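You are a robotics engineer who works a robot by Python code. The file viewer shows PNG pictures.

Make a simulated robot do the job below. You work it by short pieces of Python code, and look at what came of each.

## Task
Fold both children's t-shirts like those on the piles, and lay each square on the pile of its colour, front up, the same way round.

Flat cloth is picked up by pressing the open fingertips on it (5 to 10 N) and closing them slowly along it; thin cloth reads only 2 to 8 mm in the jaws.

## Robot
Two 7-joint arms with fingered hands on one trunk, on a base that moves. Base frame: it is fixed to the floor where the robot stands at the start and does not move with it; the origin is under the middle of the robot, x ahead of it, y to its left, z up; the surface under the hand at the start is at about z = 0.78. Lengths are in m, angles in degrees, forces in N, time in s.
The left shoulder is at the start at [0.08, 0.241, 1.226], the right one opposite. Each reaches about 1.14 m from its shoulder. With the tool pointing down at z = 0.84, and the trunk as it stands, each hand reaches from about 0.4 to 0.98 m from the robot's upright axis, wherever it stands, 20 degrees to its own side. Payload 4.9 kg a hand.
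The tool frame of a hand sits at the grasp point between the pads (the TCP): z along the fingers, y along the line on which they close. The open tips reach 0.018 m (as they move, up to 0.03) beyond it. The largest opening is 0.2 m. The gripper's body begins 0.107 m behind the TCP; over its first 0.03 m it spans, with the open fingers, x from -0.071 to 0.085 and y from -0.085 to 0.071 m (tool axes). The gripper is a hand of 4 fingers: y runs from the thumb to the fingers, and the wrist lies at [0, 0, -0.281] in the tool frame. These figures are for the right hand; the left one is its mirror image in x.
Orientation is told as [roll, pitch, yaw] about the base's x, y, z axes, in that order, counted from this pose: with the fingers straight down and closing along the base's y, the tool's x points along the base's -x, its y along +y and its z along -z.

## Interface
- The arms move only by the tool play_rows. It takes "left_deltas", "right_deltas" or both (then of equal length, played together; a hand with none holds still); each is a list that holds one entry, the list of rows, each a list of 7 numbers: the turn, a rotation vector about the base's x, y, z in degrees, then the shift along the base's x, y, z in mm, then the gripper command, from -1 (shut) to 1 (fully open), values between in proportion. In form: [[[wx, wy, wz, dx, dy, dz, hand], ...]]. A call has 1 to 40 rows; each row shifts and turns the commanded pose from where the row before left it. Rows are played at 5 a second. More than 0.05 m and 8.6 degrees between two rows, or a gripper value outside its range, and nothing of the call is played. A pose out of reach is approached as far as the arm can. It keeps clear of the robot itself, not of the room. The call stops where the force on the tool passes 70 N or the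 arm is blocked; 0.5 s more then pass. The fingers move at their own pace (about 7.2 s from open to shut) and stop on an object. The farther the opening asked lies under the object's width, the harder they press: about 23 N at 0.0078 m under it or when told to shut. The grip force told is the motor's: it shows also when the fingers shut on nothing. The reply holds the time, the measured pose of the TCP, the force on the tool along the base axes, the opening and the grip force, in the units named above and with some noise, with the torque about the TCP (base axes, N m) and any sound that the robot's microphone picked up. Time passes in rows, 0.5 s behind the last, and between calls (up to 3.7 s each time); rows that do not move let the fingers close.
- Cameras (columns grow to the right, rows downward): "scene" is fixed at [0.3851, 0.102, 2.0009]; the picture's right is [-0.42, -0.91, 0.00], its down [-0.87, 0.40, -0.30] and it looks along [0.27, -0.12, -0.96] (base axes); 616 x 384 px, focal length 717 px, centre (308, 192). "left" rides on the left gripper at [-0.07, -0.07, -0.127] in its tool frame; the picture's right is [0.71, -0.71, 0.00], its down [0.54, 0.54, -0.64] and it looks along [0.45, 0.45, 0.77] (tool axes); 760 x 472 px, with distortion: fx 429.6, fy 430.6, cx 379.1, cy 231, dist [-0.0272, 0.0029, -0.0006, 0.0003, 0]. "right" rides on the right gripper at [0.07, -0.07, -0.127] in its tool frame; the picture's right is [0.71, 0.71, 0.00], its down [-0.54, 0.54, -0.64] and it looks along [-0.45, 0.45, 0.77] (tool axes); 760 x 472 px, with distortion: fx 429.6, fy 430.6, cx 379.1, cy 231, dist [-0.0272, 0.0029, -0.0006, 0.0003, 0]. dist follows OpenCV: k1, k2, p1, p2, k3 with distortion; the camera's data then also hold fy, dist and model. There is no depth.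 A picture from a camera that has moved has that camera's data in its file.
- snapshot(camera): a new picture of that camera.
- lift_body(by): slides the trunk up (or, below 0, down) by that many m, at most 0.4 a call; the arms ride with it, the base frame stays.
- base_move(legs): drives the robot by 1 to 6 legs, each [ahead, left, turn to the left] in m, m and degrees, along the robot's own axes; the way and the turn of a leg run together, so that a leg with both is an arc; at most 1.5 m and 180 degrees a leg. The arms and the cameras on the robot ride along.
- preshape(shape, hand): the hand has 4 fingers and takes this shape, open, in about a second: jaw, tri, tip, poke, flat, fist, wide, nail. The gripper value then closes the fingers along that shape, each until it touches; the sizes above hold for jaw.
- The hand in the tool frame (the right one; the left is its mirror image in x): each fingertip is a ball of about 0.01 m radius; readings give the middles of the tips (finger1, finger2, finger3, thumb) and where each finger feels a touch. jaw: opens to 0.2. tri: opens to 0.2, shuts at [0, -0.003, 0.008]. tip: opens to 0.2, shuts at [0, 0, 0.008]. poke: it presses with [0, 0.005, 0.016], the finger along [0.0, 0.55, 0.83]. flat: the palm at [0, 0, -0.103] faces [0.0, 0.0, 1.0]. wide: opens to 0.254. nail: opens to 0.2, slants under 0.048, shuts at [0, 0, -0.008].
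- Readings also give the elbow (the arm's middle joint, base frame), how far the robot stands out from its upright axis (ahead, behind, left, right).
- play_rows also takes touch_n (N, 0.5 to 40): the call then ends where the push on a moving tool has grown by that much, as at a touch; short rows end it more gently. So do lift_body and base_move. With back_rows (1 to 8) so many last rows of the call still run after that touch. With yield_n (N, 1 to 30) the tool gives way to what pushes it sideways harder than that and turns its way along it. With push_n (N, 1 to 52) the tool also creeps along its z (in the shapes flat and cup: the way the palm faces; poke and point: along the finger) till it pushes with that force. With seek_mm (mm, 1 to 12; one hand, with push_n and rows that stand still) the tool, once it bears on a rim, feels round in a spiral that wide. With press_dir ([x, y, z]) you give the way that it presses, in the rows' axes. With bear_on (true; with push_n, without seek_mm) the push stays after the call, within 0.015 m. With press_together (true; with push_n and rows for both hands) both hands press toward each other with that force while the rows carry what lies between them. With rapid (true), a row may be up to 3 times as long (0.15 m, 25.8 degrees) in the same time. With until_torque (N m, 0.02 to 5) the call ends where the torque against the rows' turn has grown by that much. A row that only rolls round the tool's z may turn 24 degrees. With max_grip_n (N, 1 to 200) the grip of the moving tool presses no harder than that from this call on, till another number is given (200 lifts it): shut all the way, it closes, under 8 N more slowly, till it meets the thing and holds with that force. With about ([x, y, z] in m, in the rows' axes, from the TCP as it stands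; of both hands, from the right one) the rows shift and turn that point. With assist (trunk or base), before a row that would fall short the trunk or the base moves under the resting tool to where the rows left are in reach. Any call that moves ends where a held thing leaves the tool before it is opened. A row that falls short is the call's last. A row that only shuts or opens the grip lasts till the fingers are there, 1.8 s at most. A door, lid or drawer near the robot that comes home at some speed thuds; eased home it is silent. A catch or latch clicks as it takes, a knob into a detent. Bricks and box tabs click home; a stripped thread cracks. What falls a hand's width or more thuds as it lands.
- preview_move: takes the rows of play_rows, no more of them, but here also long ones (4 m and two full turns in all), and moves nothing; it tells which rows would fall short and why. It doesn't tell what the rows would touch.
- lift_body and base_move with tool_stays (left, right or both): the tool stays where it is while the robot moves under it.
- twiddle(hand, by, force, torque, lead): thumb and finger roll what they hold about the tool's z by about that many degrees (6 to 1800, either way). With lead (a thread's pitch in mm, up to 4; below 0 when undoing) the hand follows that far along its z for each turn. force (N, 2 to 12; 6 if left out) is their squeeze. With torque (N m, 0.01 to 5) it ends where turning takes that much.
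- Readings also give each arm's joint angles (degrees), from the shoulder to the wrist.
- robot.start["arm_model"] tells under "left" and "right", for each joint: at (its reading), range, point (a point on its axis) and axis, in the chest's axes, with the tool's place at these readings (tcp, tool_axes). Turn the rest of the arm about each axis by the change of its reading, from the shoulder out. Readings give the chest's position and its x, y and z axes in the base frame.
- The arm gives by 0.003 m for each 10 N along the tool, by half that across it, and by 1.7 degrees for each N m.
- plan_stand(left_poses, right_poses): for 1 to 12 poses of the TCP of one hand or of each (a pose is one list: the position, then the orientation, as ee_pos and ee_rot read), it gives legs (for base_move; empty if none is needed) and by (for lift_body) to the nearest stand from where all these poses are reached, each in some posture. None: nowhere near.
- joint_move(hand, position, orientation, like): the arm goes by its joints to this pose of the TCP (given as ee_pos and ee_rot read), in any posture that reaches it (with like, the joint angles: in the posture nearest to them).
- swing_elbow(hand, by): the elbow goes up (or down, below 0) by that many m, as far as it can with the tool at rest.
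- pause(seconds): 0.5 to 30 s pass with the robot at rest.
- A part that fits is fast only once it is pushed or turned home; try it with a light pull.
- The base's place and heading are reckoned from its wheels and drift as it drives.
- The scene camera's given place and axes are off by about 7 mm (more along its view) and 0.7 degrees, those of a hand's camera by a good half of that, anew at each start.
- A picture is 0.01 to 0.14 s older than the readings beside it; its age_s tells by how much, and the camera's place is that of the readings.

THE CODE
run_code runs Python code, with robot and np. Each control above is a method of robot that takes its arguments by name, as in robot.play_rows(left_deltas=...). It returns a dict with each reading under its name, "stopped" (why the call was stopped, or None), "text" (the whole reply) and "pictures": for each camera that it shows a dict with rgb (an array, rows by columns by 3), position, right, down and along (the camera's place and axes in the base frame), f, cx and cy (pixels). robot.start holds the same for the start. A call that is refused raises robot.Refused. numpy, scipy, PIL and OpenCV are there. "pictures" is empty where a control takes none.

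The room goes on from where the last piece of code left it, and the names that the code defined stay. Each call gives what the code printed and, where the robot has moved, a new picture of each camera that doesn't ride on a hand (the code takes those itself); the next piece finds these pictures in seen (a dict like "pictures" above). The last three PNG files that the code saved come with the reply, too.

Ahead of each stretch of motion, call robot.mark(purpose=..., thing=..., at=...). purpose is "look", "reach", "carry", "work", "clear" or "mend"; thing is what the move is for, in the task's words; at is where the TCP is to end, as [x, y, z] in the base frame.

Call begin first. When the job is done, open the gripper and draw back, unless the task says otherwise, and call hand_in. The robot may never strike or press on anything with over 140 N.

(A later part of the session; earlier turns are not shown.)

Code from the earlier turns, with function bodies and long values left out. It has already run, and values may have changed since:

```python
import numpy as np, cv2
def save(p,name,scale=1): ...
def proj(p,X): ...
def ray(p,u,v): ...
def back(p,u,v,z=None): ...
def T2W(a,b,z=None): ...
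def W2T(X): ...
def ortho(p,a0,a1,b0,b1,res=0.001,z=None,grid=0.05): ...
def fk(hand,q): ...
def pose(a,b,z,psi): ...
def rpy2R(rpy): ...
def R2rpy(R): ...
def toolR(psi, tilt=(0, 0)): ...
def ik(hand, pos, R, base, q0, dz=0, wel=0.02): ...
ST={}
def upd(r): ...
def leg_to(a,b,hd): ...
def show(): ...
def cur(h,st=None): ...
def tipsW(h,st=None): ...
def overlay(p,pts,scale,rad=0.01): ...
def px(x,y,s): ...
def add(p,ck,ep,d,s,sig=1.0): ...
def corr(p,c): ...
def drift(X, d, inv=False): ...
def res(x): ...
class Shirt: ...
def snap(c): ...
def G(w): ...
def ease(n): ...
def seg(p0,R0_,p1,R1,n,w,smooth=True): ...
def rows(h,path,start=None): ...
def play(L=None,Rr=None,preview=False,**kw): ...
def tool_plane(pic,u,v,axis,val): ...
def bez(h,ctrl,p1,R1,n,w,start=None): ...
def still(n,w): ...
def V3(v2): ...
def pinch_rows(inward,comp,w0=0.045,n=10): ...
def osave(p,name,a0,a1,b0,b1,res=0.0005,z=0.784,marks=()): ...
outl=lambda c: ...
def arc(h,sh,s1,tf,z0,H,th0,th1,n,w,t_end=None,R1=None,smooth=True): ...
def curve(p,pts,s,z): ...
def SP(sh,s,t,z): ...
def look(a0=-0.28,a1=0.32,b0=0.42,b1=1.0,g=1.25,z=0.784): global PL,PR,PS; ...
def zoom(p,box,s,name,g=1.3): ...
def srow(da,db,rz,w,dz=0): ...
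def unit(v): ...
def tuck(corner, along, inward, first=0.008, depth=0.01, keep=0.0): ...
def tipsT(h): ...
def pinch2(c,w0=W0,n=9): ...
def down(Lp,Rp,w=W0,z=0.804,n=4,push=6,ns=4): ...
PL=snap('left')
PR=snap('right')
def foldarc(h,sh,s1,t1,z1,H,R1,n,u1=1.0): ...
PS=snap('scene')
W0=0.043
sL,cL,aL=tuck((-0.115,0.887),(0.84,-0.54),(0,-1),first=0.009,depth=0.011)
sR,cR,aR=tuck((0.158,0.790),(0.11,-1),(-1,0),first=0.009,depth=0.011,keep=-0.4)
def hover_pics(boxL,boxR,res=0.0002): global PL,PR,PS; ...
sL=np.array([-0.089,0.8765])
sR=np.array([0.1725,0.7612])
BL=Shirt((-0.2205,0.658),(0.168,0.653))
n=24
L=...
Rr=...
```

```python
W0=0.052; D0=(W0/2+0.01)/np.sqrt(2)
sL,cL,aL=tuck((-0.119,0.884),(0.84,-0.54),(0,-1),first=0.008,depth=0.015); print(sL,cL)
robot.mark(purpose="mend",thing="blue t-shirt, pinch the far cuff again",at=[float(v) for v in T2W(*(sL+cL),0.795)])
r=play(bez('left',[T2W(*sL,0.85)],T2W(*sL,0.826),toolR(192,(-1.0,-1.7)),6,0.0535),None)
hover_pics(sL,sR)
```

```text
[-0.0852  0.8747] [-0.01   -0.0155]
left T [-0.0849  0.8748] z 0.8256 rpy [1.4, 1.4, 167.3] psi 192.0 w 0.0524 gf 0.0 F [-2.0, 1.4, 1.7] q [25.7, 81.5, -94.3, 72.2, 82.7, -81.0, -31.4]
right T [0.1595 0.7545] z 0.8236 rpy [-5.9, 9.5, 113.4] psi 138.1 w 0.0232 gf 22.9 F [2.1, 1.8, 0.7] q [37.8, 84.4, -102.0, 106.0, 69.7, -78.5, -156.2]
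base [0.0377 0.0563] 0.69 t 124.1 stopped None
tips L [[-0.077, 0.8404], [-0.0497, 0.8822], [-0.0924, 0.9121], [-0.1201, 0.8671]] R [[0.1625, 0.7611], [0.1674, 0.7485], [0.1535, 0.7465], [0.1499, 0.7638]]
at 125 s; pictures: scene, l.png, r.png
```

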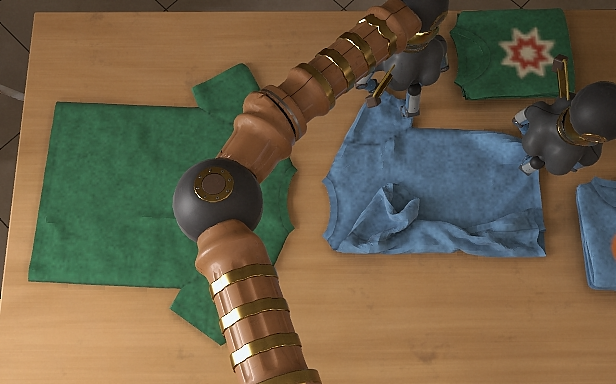

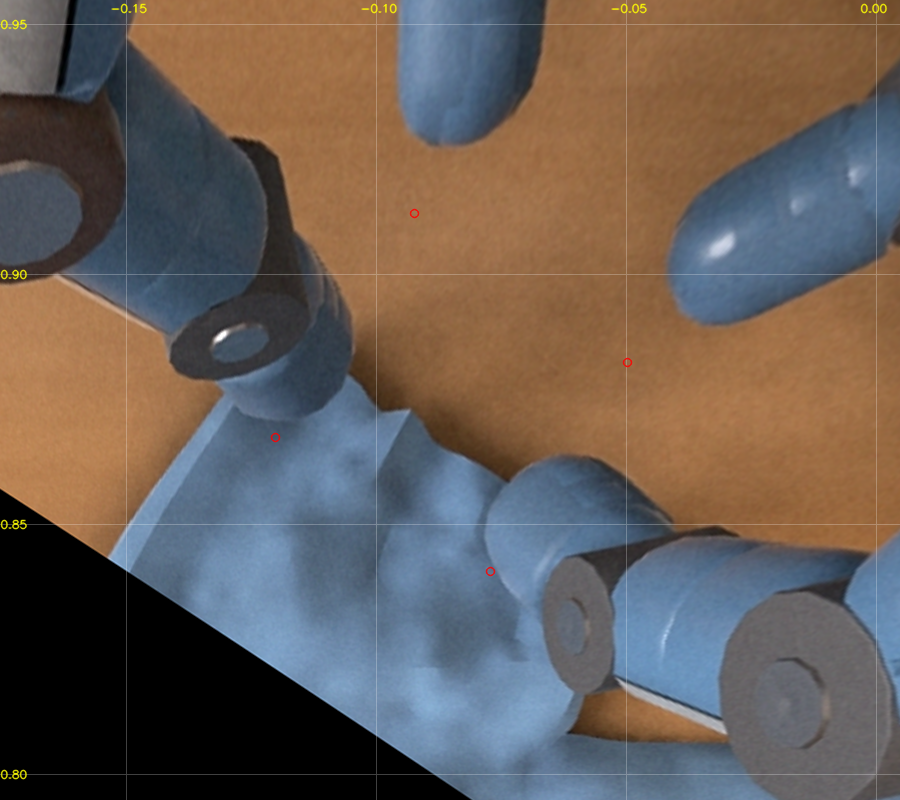

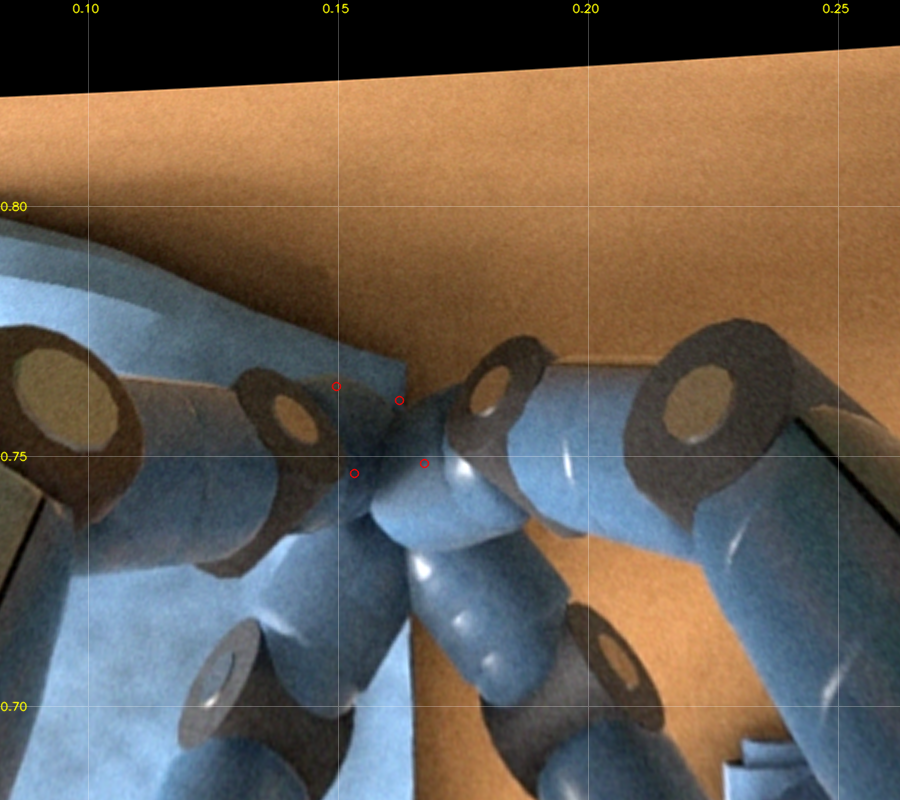

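```python
sL=np.array([-0.086,0.8755]); cL=cL*0.85
down(sL,None,w=0.0535,z=0.805,n=3)
r=upd(robot.play_rows(left_deltas=[still(4,0.0535)+pinch2(cL,0.052,11)],push_n=7)); show(); print(ST['left_fingertips'])
if not r['stopped']:
    pL,RL=cur('left'); s0,t0=BL.st(W2T(pL)); print(s0,t0)
    robot.mark(purpose="work",thing="blue t-shirt, fold the far side in",at=[float(v) for v in SP(BL,0.114,-0.012,0.835)])
    r=play(bez('left',[pL+[0,0,0.03]],SP(BL,0.117,0.18,0.86),toolR(192,(0,-8)),9,0),None); print(ST['left_fingertips'])
look(b0=0.42,b1=0.94,g=1.3)
```

```text
left T [-0.0863  0.8753] z 0.8047 rpy [1.4, 1.5, 167.3] psi 192.0 w 0.0524 gf 0.1 F [-0.9, -1.9, 1.2] q [25.5, 80.6, -95.8, 71.3, 82.3, -79.2, -31.8]
right T [0.1596 0.7544] z 0.8236 rpy [-5.9, 9.5, 113.4] psi 138.1 w 0.0232 gf 22.6 F [2.2, 1.9, 0.8] q [37.9, 84.4, -101.9, 106.0, 69.7, -78.5, -156.2]
base [0.0377 0.0563] 0.69 t 127.9 stopped None
left T [-0.0941  0.8644] z 0.795 rpy [1.4, 1.7, 167.2] psi 191.9 w 0.0235 gf 23.0 F [-1.0, -3.1, 7.9] q [27.3, 79.7, -96.2, 73.8, 80.9, -78.9, -30.9]
right T [0.1596 0.7541] z 0.8238 rpy [-5.9, 9.5, 113.4] psi 138.1 w 0.0232 gf 22.9 F [2.5, 1.9, 0.5] q [37.8, 84.4, -102.0, 105.9, 69.7, -78.5, -156.3]
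base [0.0377 0.0563] 0.69 t 132.4 stopped None
[[-0.0089, -0.0004, 0.0008], [0.0009, 0.0111, 0.0025], [0.0088, -0.0002, 0.0008], [0.0, -0.0114, 0.0022]]
0.12376726100154449 0.20803874391676144
left T [-0.0958  0.8564] z 0.8202 rpy [1.7, 5.0, 167.3] psi 192.0 w 0.0154 gf 0.1 F [-2.2, 0.8, -1.4] q [30.1, 81.2, -95.7, 80.8, 78.3, -78.9, -26.5]
right T [0.1594 0.7542] z 0.8239 rpy [-5.9, 9.5, 113.4] psi 138.1 w 0.0232 gf 22.6 F [2.3, 1.9, 1.3] q [37.9, 84.4, -101.9, 106.0, 69.7, -78.5, -156.3]
base [0.0377 0.0563] 0.69 t 133.7 stopped stopped in row 5 (left hand): the held thing left the tool; the commanded pose is now the measured one
[[-0.0131, -0.0002, 0.0073], [0.0001, 0.0139, 0.0064], [0.0133, -0.0002, 0.0065], [-0.0008, -0.0152, 0.0068]]
at 134 s; pictures: scene, l.png, r.png, o1.png
```

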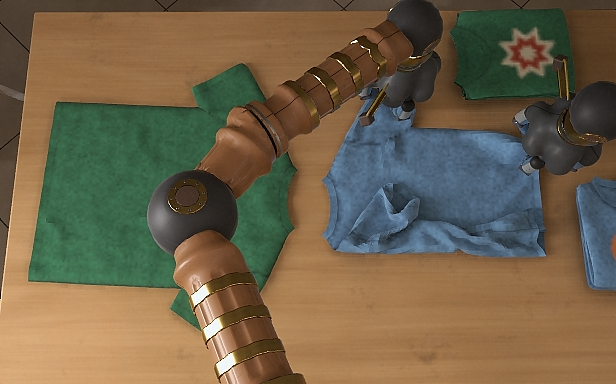

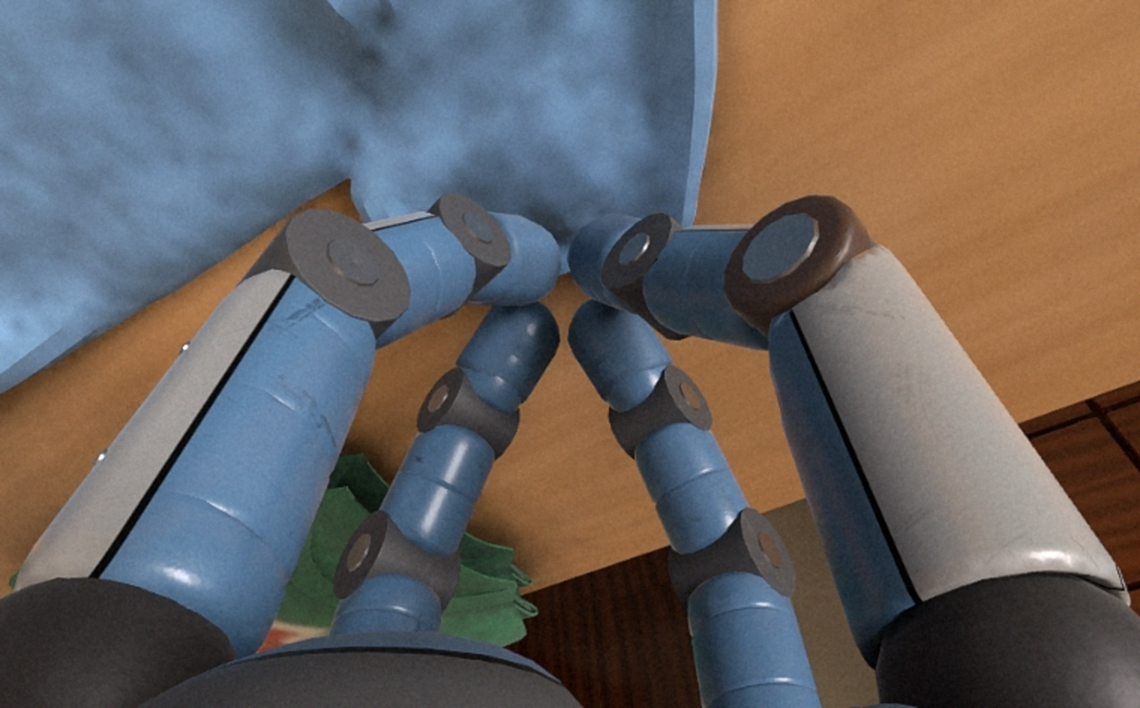

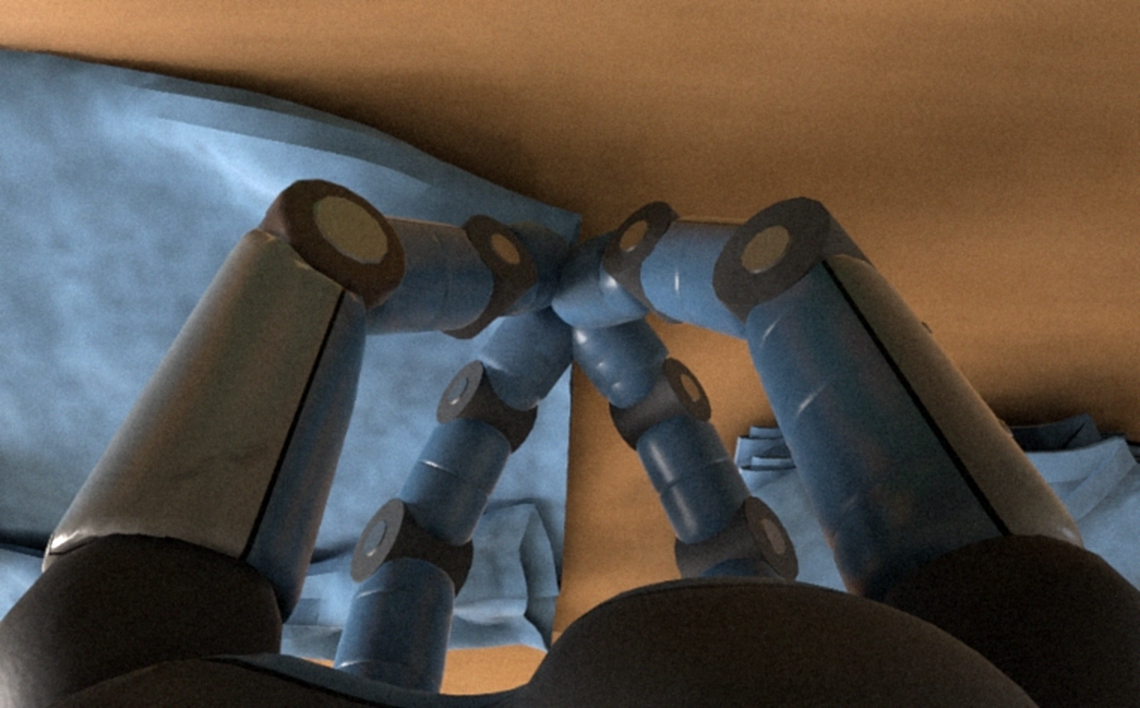

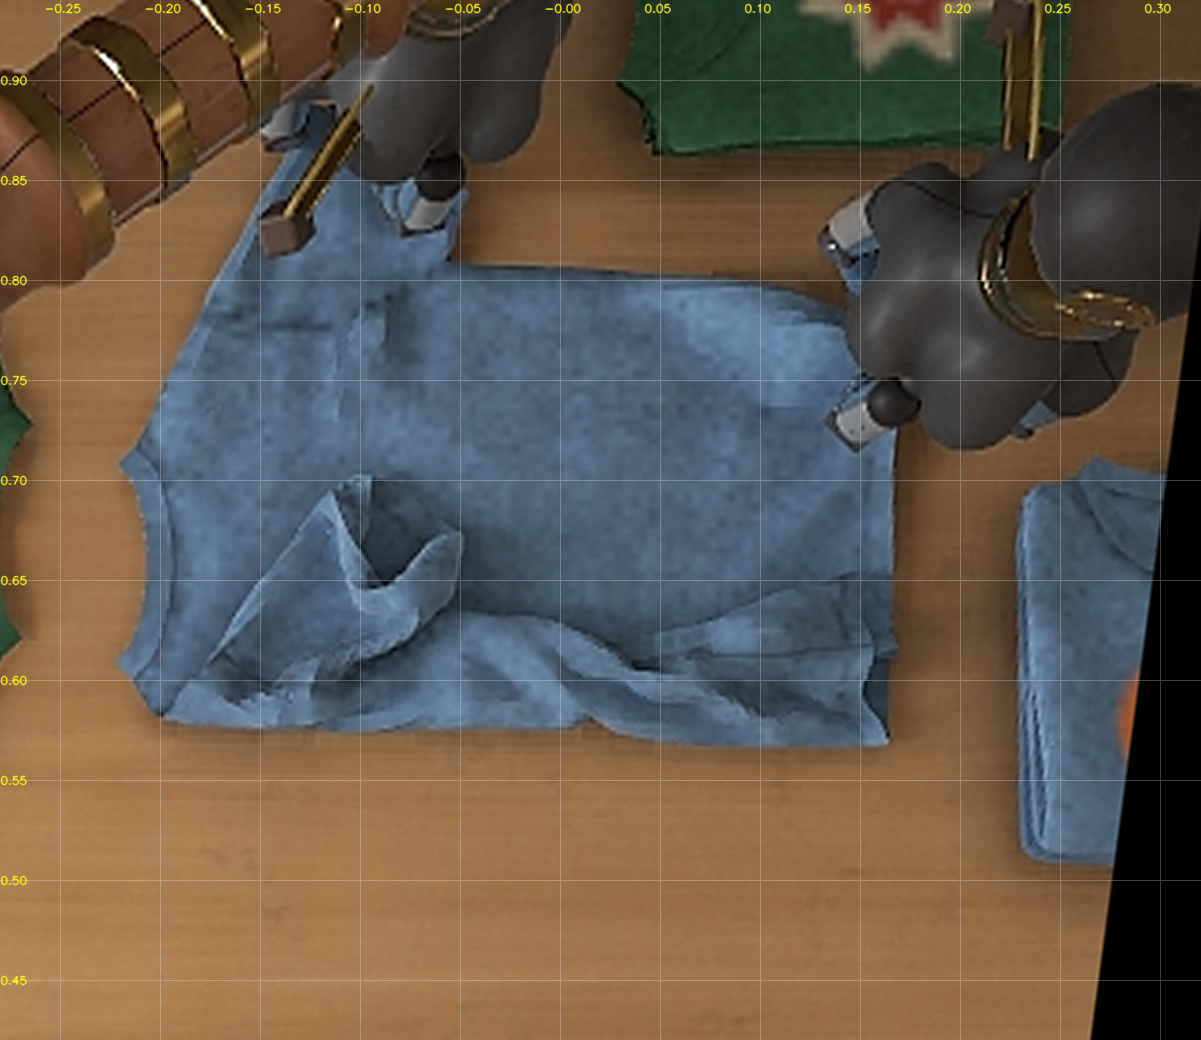

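```python
print(curve(PL,[(717,20),(712,120),(702,215),(565,272),(360,215)],1.5,0.786).round(4))
e1=unit((0.84,-0.54)); e2=np.array([e1[1],-e1[0]])
C=np.array([-0.118,0.885]); sL=C+0.021*e1+0.022*e2; cL=0.017*unit(e1+e2); print(sL,cL)
robot.mark(purpose="mend",thing="blue t-shirt, pinch the far cuff again",at=[float(v) for v in T2W(*(sL+cL),0.795)])
r=play(bez('left',[cur('left')[0]+[0,0,0.008]],T2W(*sL,0.82),toolR(192),5,[0.02,0.035]+[0.0475]*3),None)
hover_pics(sL,sR)
```

```text
[[-0.1611  0.8269]
 [-0.15    0.8483]
 [-0.1358  0.8727]
 [-0.0927  0.8672]
 [-0.0573  0.8178]]
[-0.1122  0.8551] [ 0.0036 -0.0166]
left T [-0.1118  0.8553] z 0.8197 rpy [0.1, 0.1, 167.2] psi 191.9 w 0.0473 gf 0.1 F [-3.5, -1.4, 0.0] q [29.0, 81.0, -94.8, 75.6, 82.3, -82.8, -31.2]
right T [0.1594 0.7545] z 0.8236 rpy [-5.9, 9.5, 113.4] psi 138.1 w 0.0232 gf 22.3 F [2.2, 1.6, 1.1] q [37.9, 84.4, -101.9, 106.0, 69.7, -78.5, -156.3]
base [0.0377 0.0563] 0.69 t 135.5 stopped None
tips L [[-0.1043, 0.8231], [-0.08, 0.8621], [-0.1179, 0.8883], [-0.1444, 0.8486]] R [[0.1624, 0.7611], [0.1673, 0.7485], [0.1534, 0.7465], [0.1498, 0.7638]]
at 136 s; pictures: scene, l.png, r.png
```

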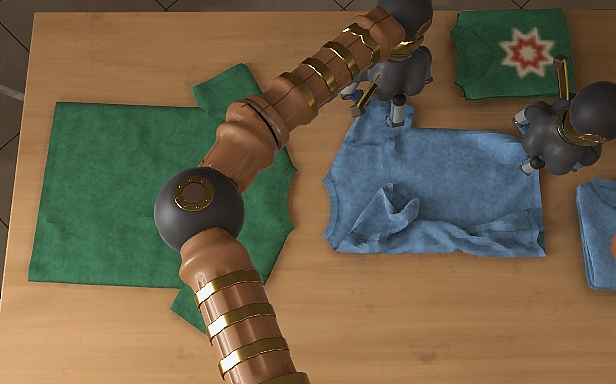

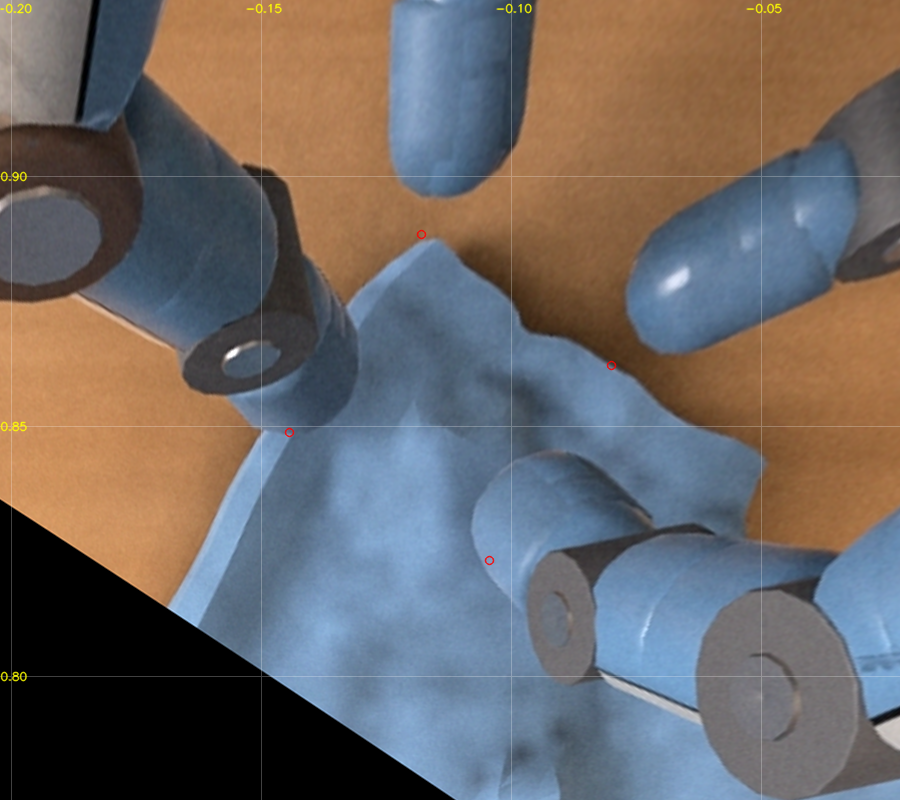

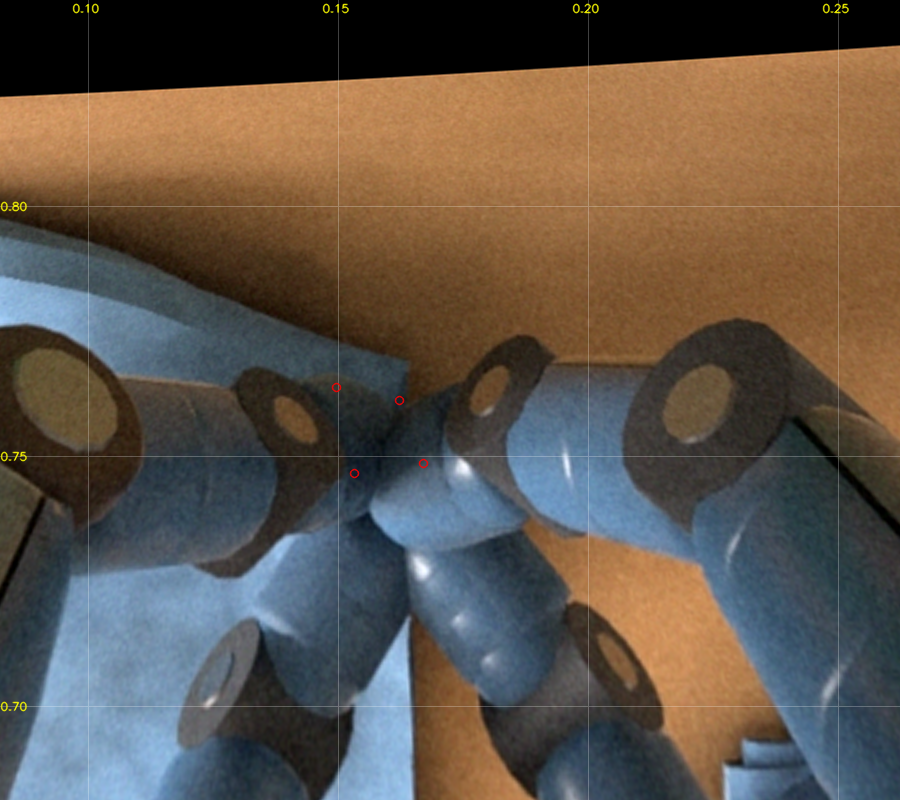

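```python
sL=np.array([-0.112,0.852]); cL=0.014*unit(e1+e2)
down(sL,None,w=0.0485,z=0.805,n=2)
r=upd(robot.play_rows(left_deltas=[still(4,0.0485)+pinch2(cL,0.047,10)],push_n=7)); show(); print(ST['left_fingertips'])
PLc=snap('left')
if not r['stopped']:
    pL,RL=cur('left'); s0,t0=BL.st(W2T(pL)); print(s0,t0)
    robot.mark(purpose="work",thing="blue t-shirt, fold the far side in",at=[float(v) for v in SP(BL,0.11,0.0,0.835)])
    r=play(bez('left',[pL+[0,0,0.03]],SP(BL,0.108,0.15,0.86),toolR(192,(0,-8)),9,0),None); print(ST['left_fingertips'])
look(b0=0.42,b1=0.94,g=1.3)
```

```text
left T [-0.1123  0.8517] z 0.8055 rpy [0.0, 0.2, 167.2] psi 191.9 w 0.0482 gf 0.0 F [-1.4, 0.2, 0.7] q [29.2, 79.9, -95.2, 75.9, 81.2, -82.1, -31.0]
right T [0.1594 0.7545] z 0.8236 rpy [-5.9, 9.5, 113.4] psi 138.1 w 0.0232 gf 23.0 F [2.2, 1.8, 1.1] q [37.9, 84.4, -101.9, 106.0, 69.7, -78.5, -156.3]
base [0.0377 0.0563] 0.69 t 136.3 stopped None
left T [-0.1098  0.839 ] z 0.7958 rpy [0.0, 0.3, 167.2] psi 191.9 w 0.0277 gf 23.2 F [1.9, 0.2, 6.7] q [30.2, 79.0, -95.7, 78.3, 79.9, -81.8, -29.3]
right T [0.1595 0.7543] z 0.8237 rpy [-5.9, 9.5, 113.4] psi 138.1 w 0.0232 gf 23.2 F [1.5, 1.4, 0.8] q [37.8, 84.4, -102.0, 105.9, 69.7, -78.5, -156.3]
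base [0.0377 0.0563] 0.69 t 140.1 stopped None
[[-0.0105, -0.0025, 0.0007], [0.0008, 0.0116, 0.0018], [0.0121, -0.0001, 0.002], [-0.0003, -0.014, 0.0033]]
0.10836346003783619 0.18244610990088767
left T [-0.1109  0.8058] z 0.8574 rpy [1.6, 7.2, 167.3] psi 192.0 w 0.0272 gf 23.4 F [-0.1, -1.2, -1.8] q [37.0, 82.7, -94.5, 95.1, 75.9, -82.0, -19.5]
right T [0.1595 0.7544] z 0.8236 rpy [-5.9, 9.5, 113.4] psi 138.1 w 0.0232 gf 23.0 F [1.1, 1.1, -0.1] q [37.9, 84.4, -102.0, 106.0, 69.7, -78.4, -156.3]
base [0.0377 0.0563] 0.69 t 142.4 stopped None
[[-0.0105, -0.0025, 0.0007], [0.0008, 0.0116, 0.0018], [0.0121, -0.0001, 0.002], [-0.0003, -0.014, 0.0033]]
at 142 s; pictures: scene, l.png, r.png, o1.png
```

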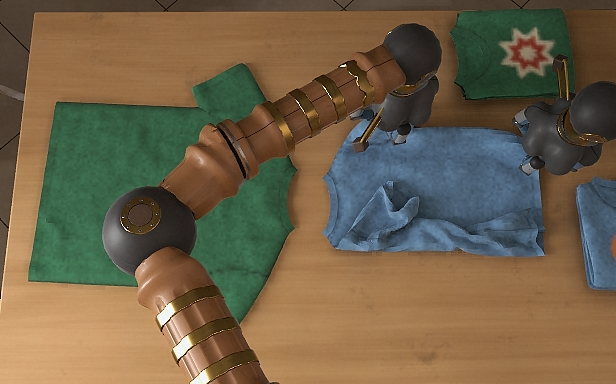

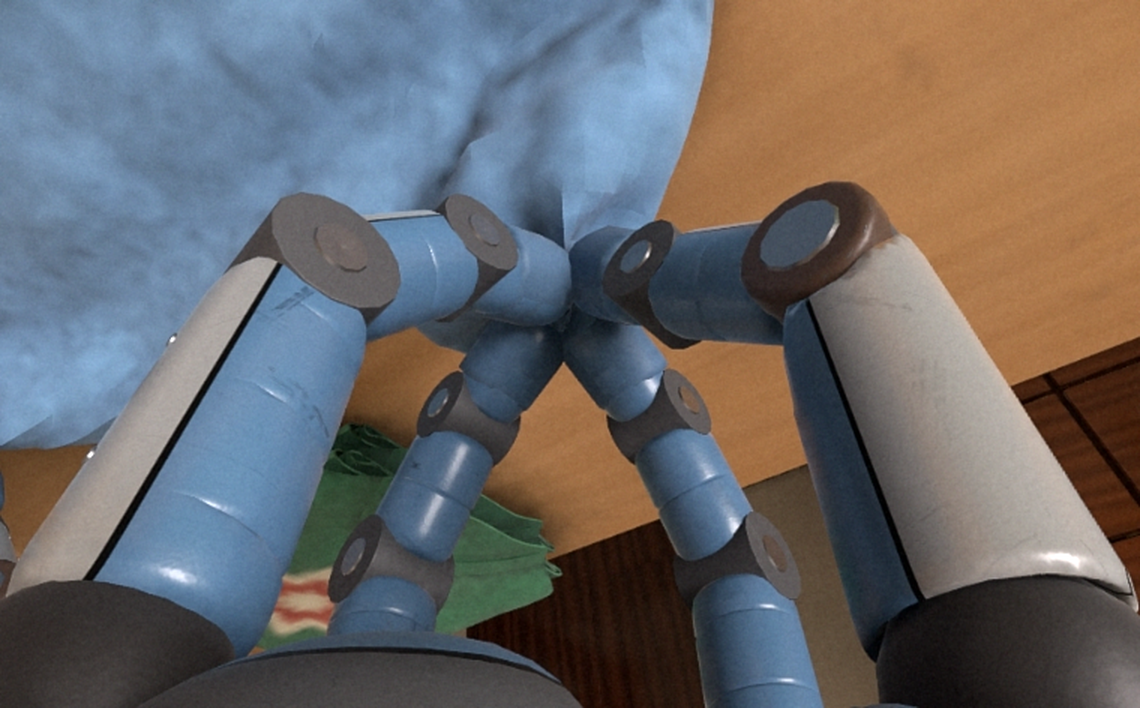

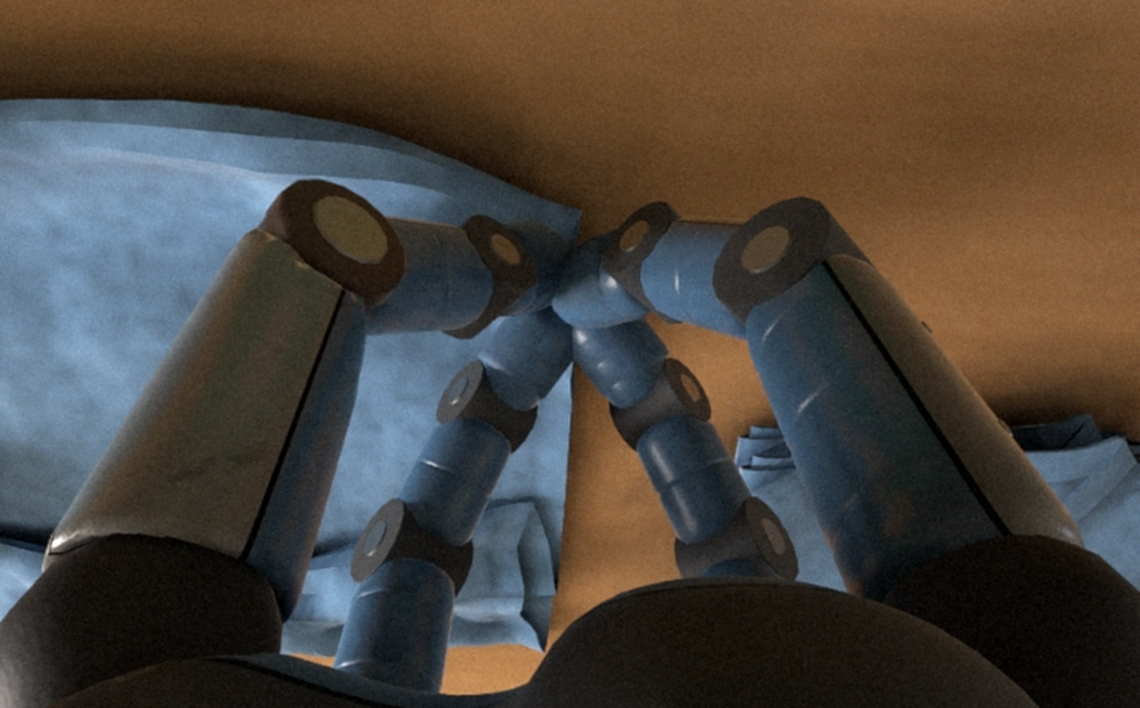

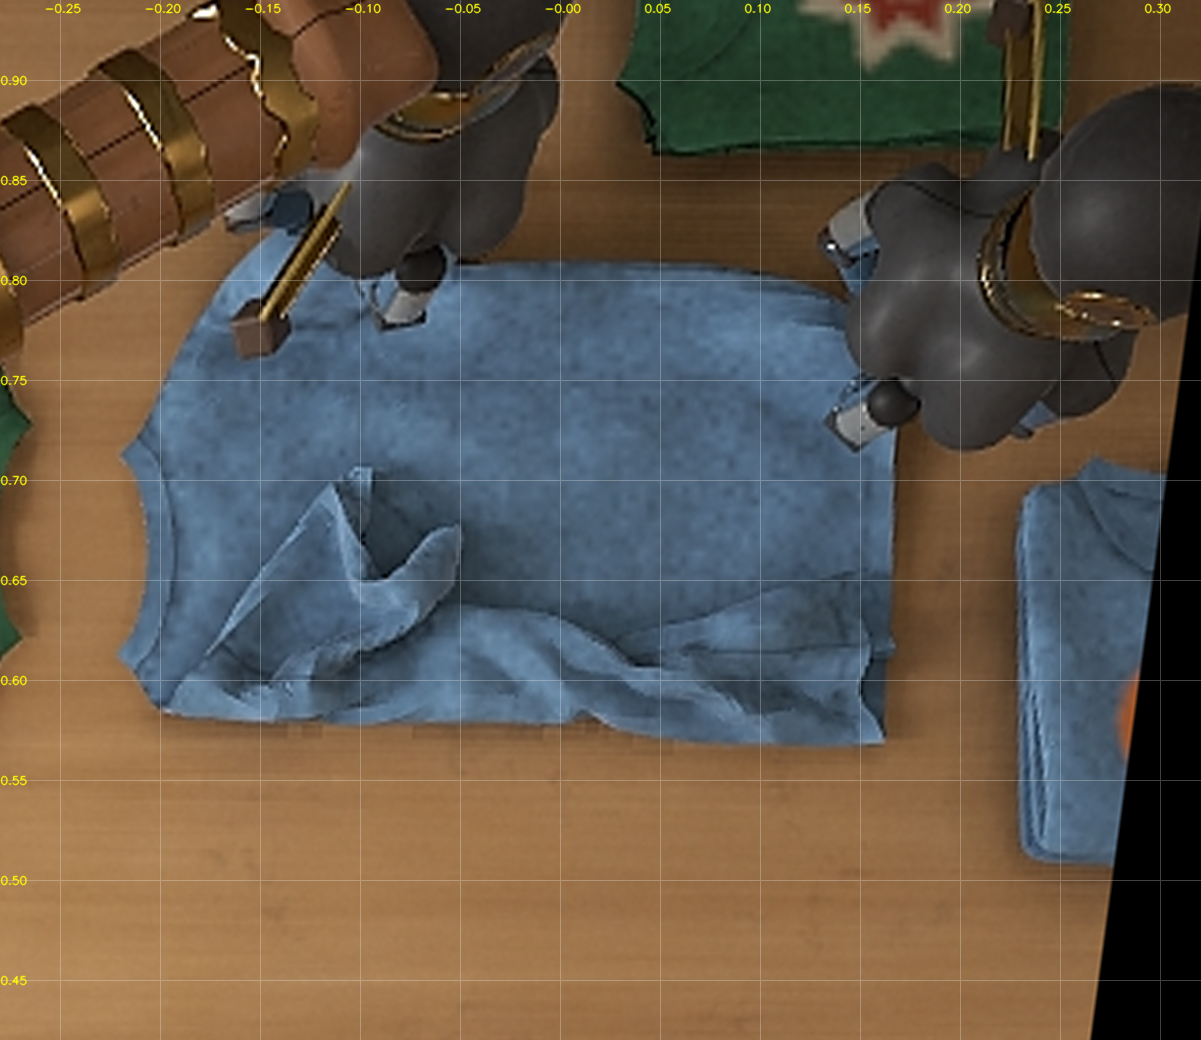

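```python
BL=Shirt((-0.2195,0.662),(0.166,0.654))
n=15
L=bez('left',[SP(BL,0.107,0.11,0.888),SP(BL,0.106,0.05,0.882)],SP(BL,0.106,0.02,0.84),toolR(192,(0,-30)),n,0)
Rr=bez('right',[SP(BL,0.384,0.08,0.845),SP(BL,0.385,0.04,0.843)],SP(BL,0.385,0.026,0.822),toolR(137,(0,-35)),n,0)
r=play(L,Rr); look(b0=0.42,b1=0.94,g=1.4)
```

```text
left T [-0.1127  0.6797] z 0.8396 rpy [6.9, 29.7, 169.2] psi 193.9 w 0.0266 gf 23.3 F [-1.8, 0.7, 0.8] q [50.0, 79.3, -107.1, 130.9, 40.0, -81.4, 8.7]
right T [0.1657 0.6802] z 0.8227 rpy [-25.5, 24.5, 106.7] psi 131.4 w 0.0232 gf 22.7 F [4.1, 0.9, 0.1] q [46.5, 80.9, -112.7, 131.5, 32.4, -81.2, -131.4]
base [0.0377 0.0563] 0.69 t 145.7 stopped None
at 146 s; pictures: scene, l.png, r.png, o1.png
```

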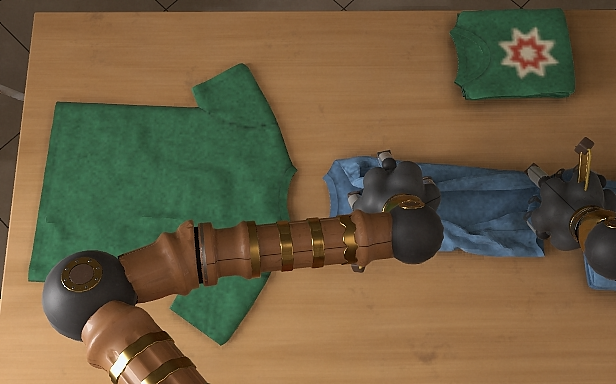

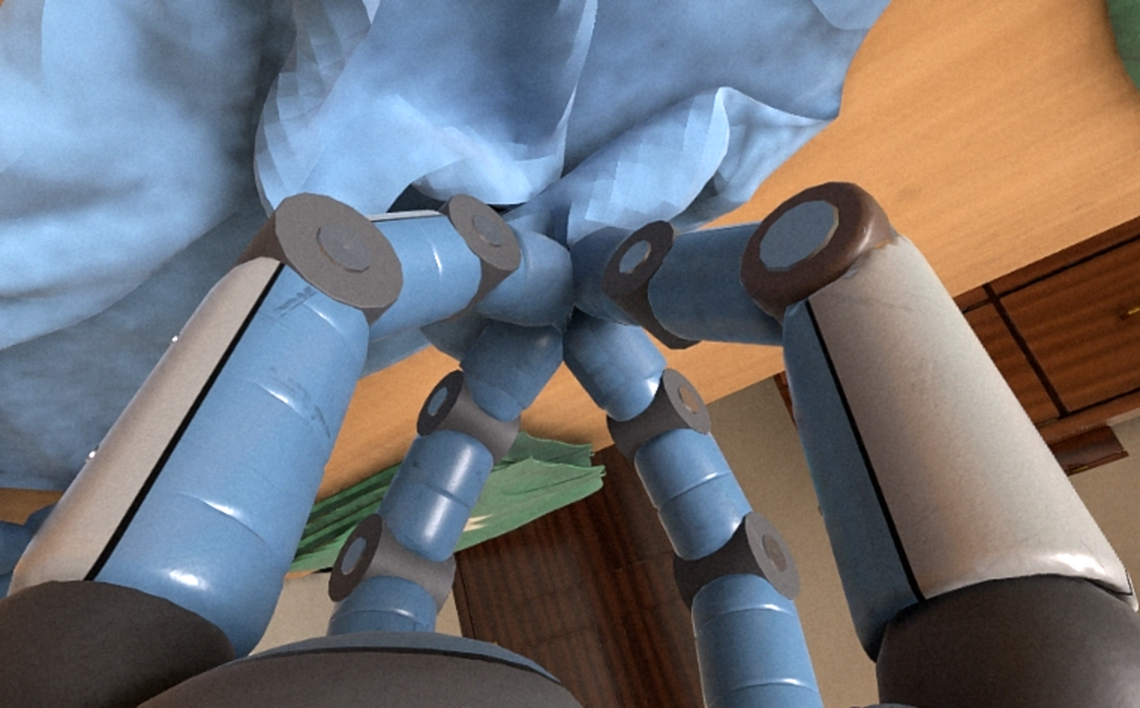

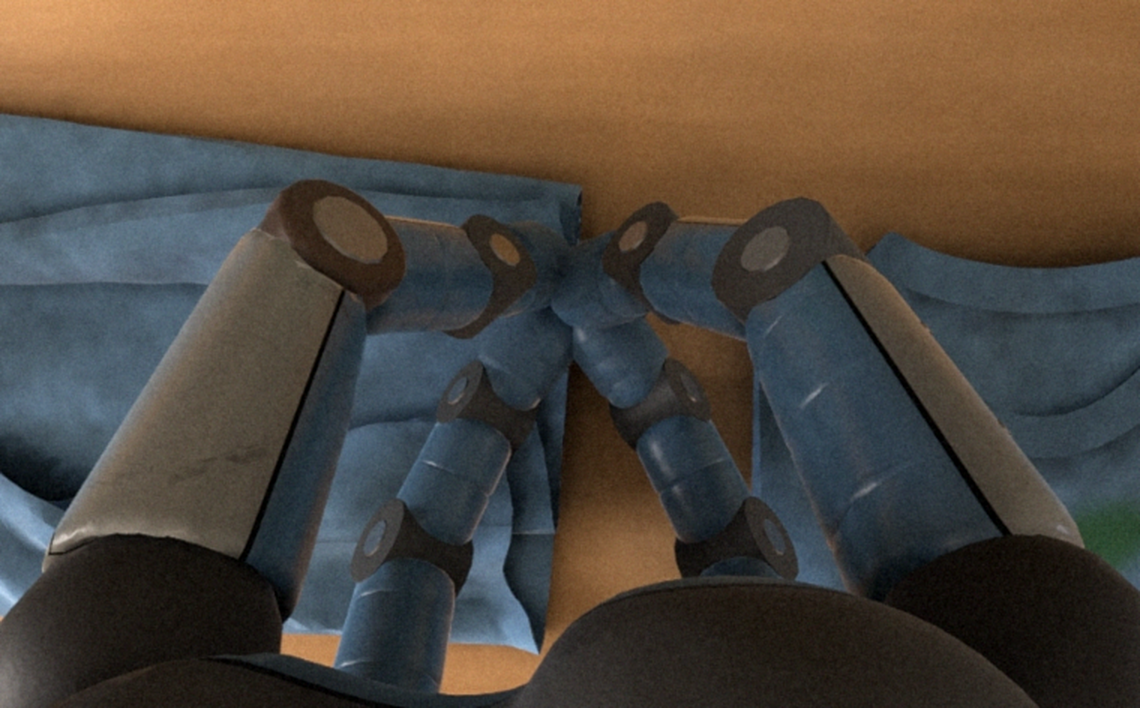

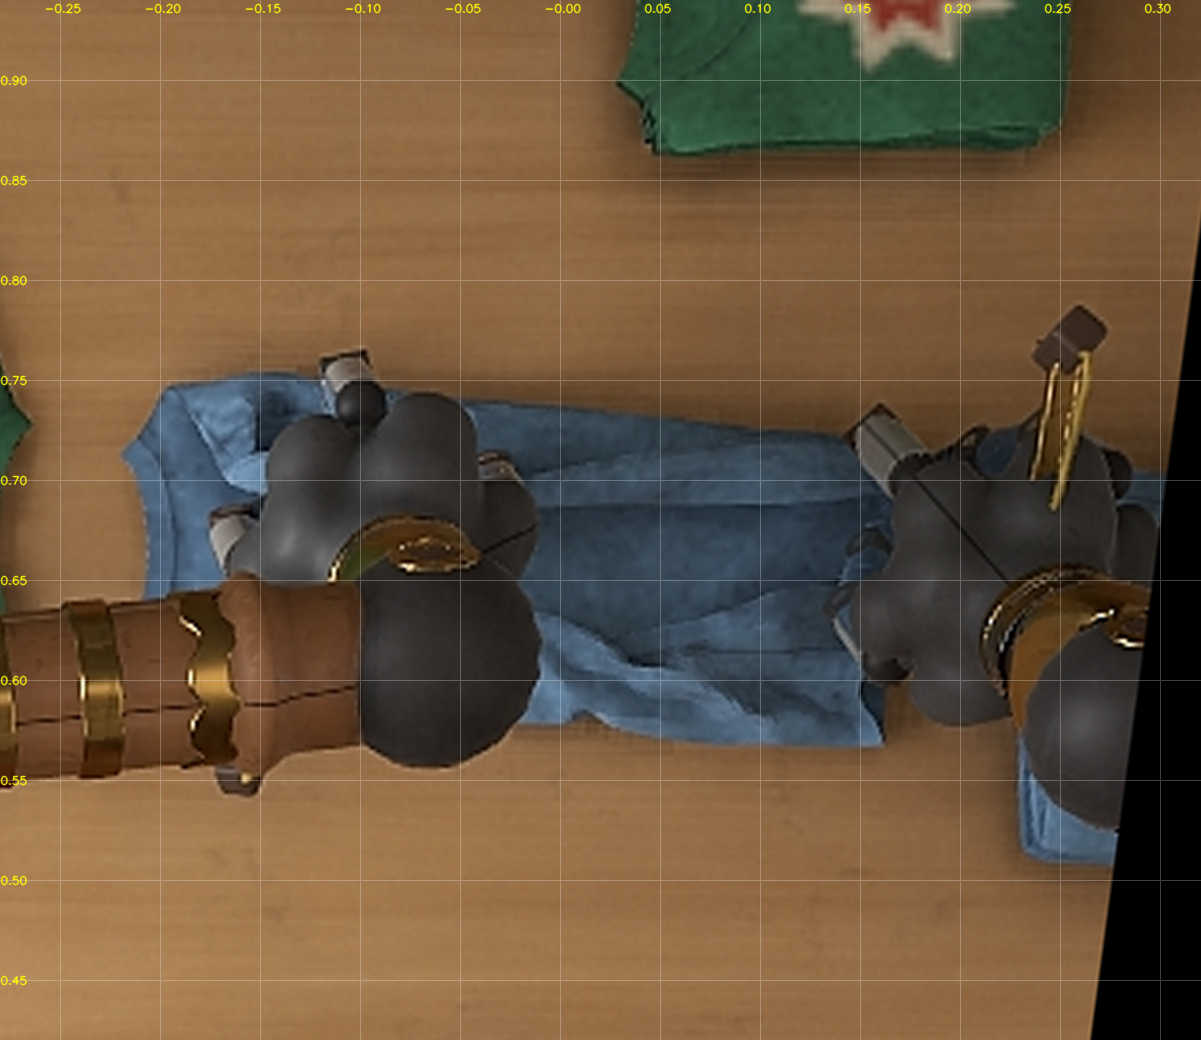

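```python
pL,RL=cur('left'); pR,RR=cur('right')
l1=SP(BL,0.107,0.014,0.833); r1=SP(BL,0.385,0.036,0.816)
L=seg(pL,RL,l1,RL,3,0); Rr=seg(pR,RR,r1,RR,3,0)
r=play(L,Rr)
robot.mark(purpose="clear",thing="blue t-shirt",at=[float(v) for v in r1+V3([0.02,-0.04])+[0,0,0.06]])
ws=[0.032,0.04,0.04]
L=seg(*cur('left'),l1+V3([0,-0.004]),RL,3,ws,False)+bez('left',[l1+V3([0,-0.02])+[0,0,0.02]],l1+V3([0.03,-0.01])+[0,0,0.085],toolR(192,(0,-8)),8,0.045,start=(l1+V3([0,-0.004]),RL))
Rr=seg(*cur('right'),r1+V3([0,-0.002])+[0,0,0.003],RR,3,ws,False)+bez('right',[r1+V3([0.004,-0.025])+[0,0,0.015]],r1+V3([0.03,-0.04])+[0,0,0.07],toolR(130,(0,-8)),8,0.045,start=(r1+V3([0,-0.002])+[0,0,0.003],RR))
r=play(L,Rr); look(b0=0.42,b1=0.94,g=1.3)
```

```text
left T [-0.1128  0.6739] z 0.8331 rpy [7.0, 29.6, 169.3] psi 194.0 w 0.0266 gf 22.7 F [-1.5, -0.8, -0.4] q [50.3, 78.7, -108.0, 131.3, 39.0, -81.6, 9.2]
right T [0.1663 0.6899] z 0.8161 rpy [-25.4, 24.5, 106.7] psi 131.4 w 0.0232 gf 23.2 F [1.7, 0.2, -2.7] q [46.2, 80.7, -112.9, 129.7, 32.3, -79.9, -132.1]
base [0.0377 0.0563] 0.69 t 146.7 stopped None
left T [-0.082   0.6637] z 0.9173 rpy [1.6, 7.9, 167.5] psi 192.2 w 0.0448 gf 0.0 F [-1.3, 0.4, -2.1] q [42.6, 85.9, -91.9, 120.5, 77.5, -88.5, -0.6]
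right T [0.1968 0.6499] z 0.8855 rpy [-6.1, 5.5, 105.2] psi 129.9 w 0.0451 gf 0.2 F [1.0, 2.3, 1.1] q [48.6, 87.0, -97.3, 124.2, 75.1, -84.3, -142.8]
base [0.0377 0.0563] 0.69 t 149.9 stopped None
at 150 s; pictures: scene, l.png, r.png, o1.png
```

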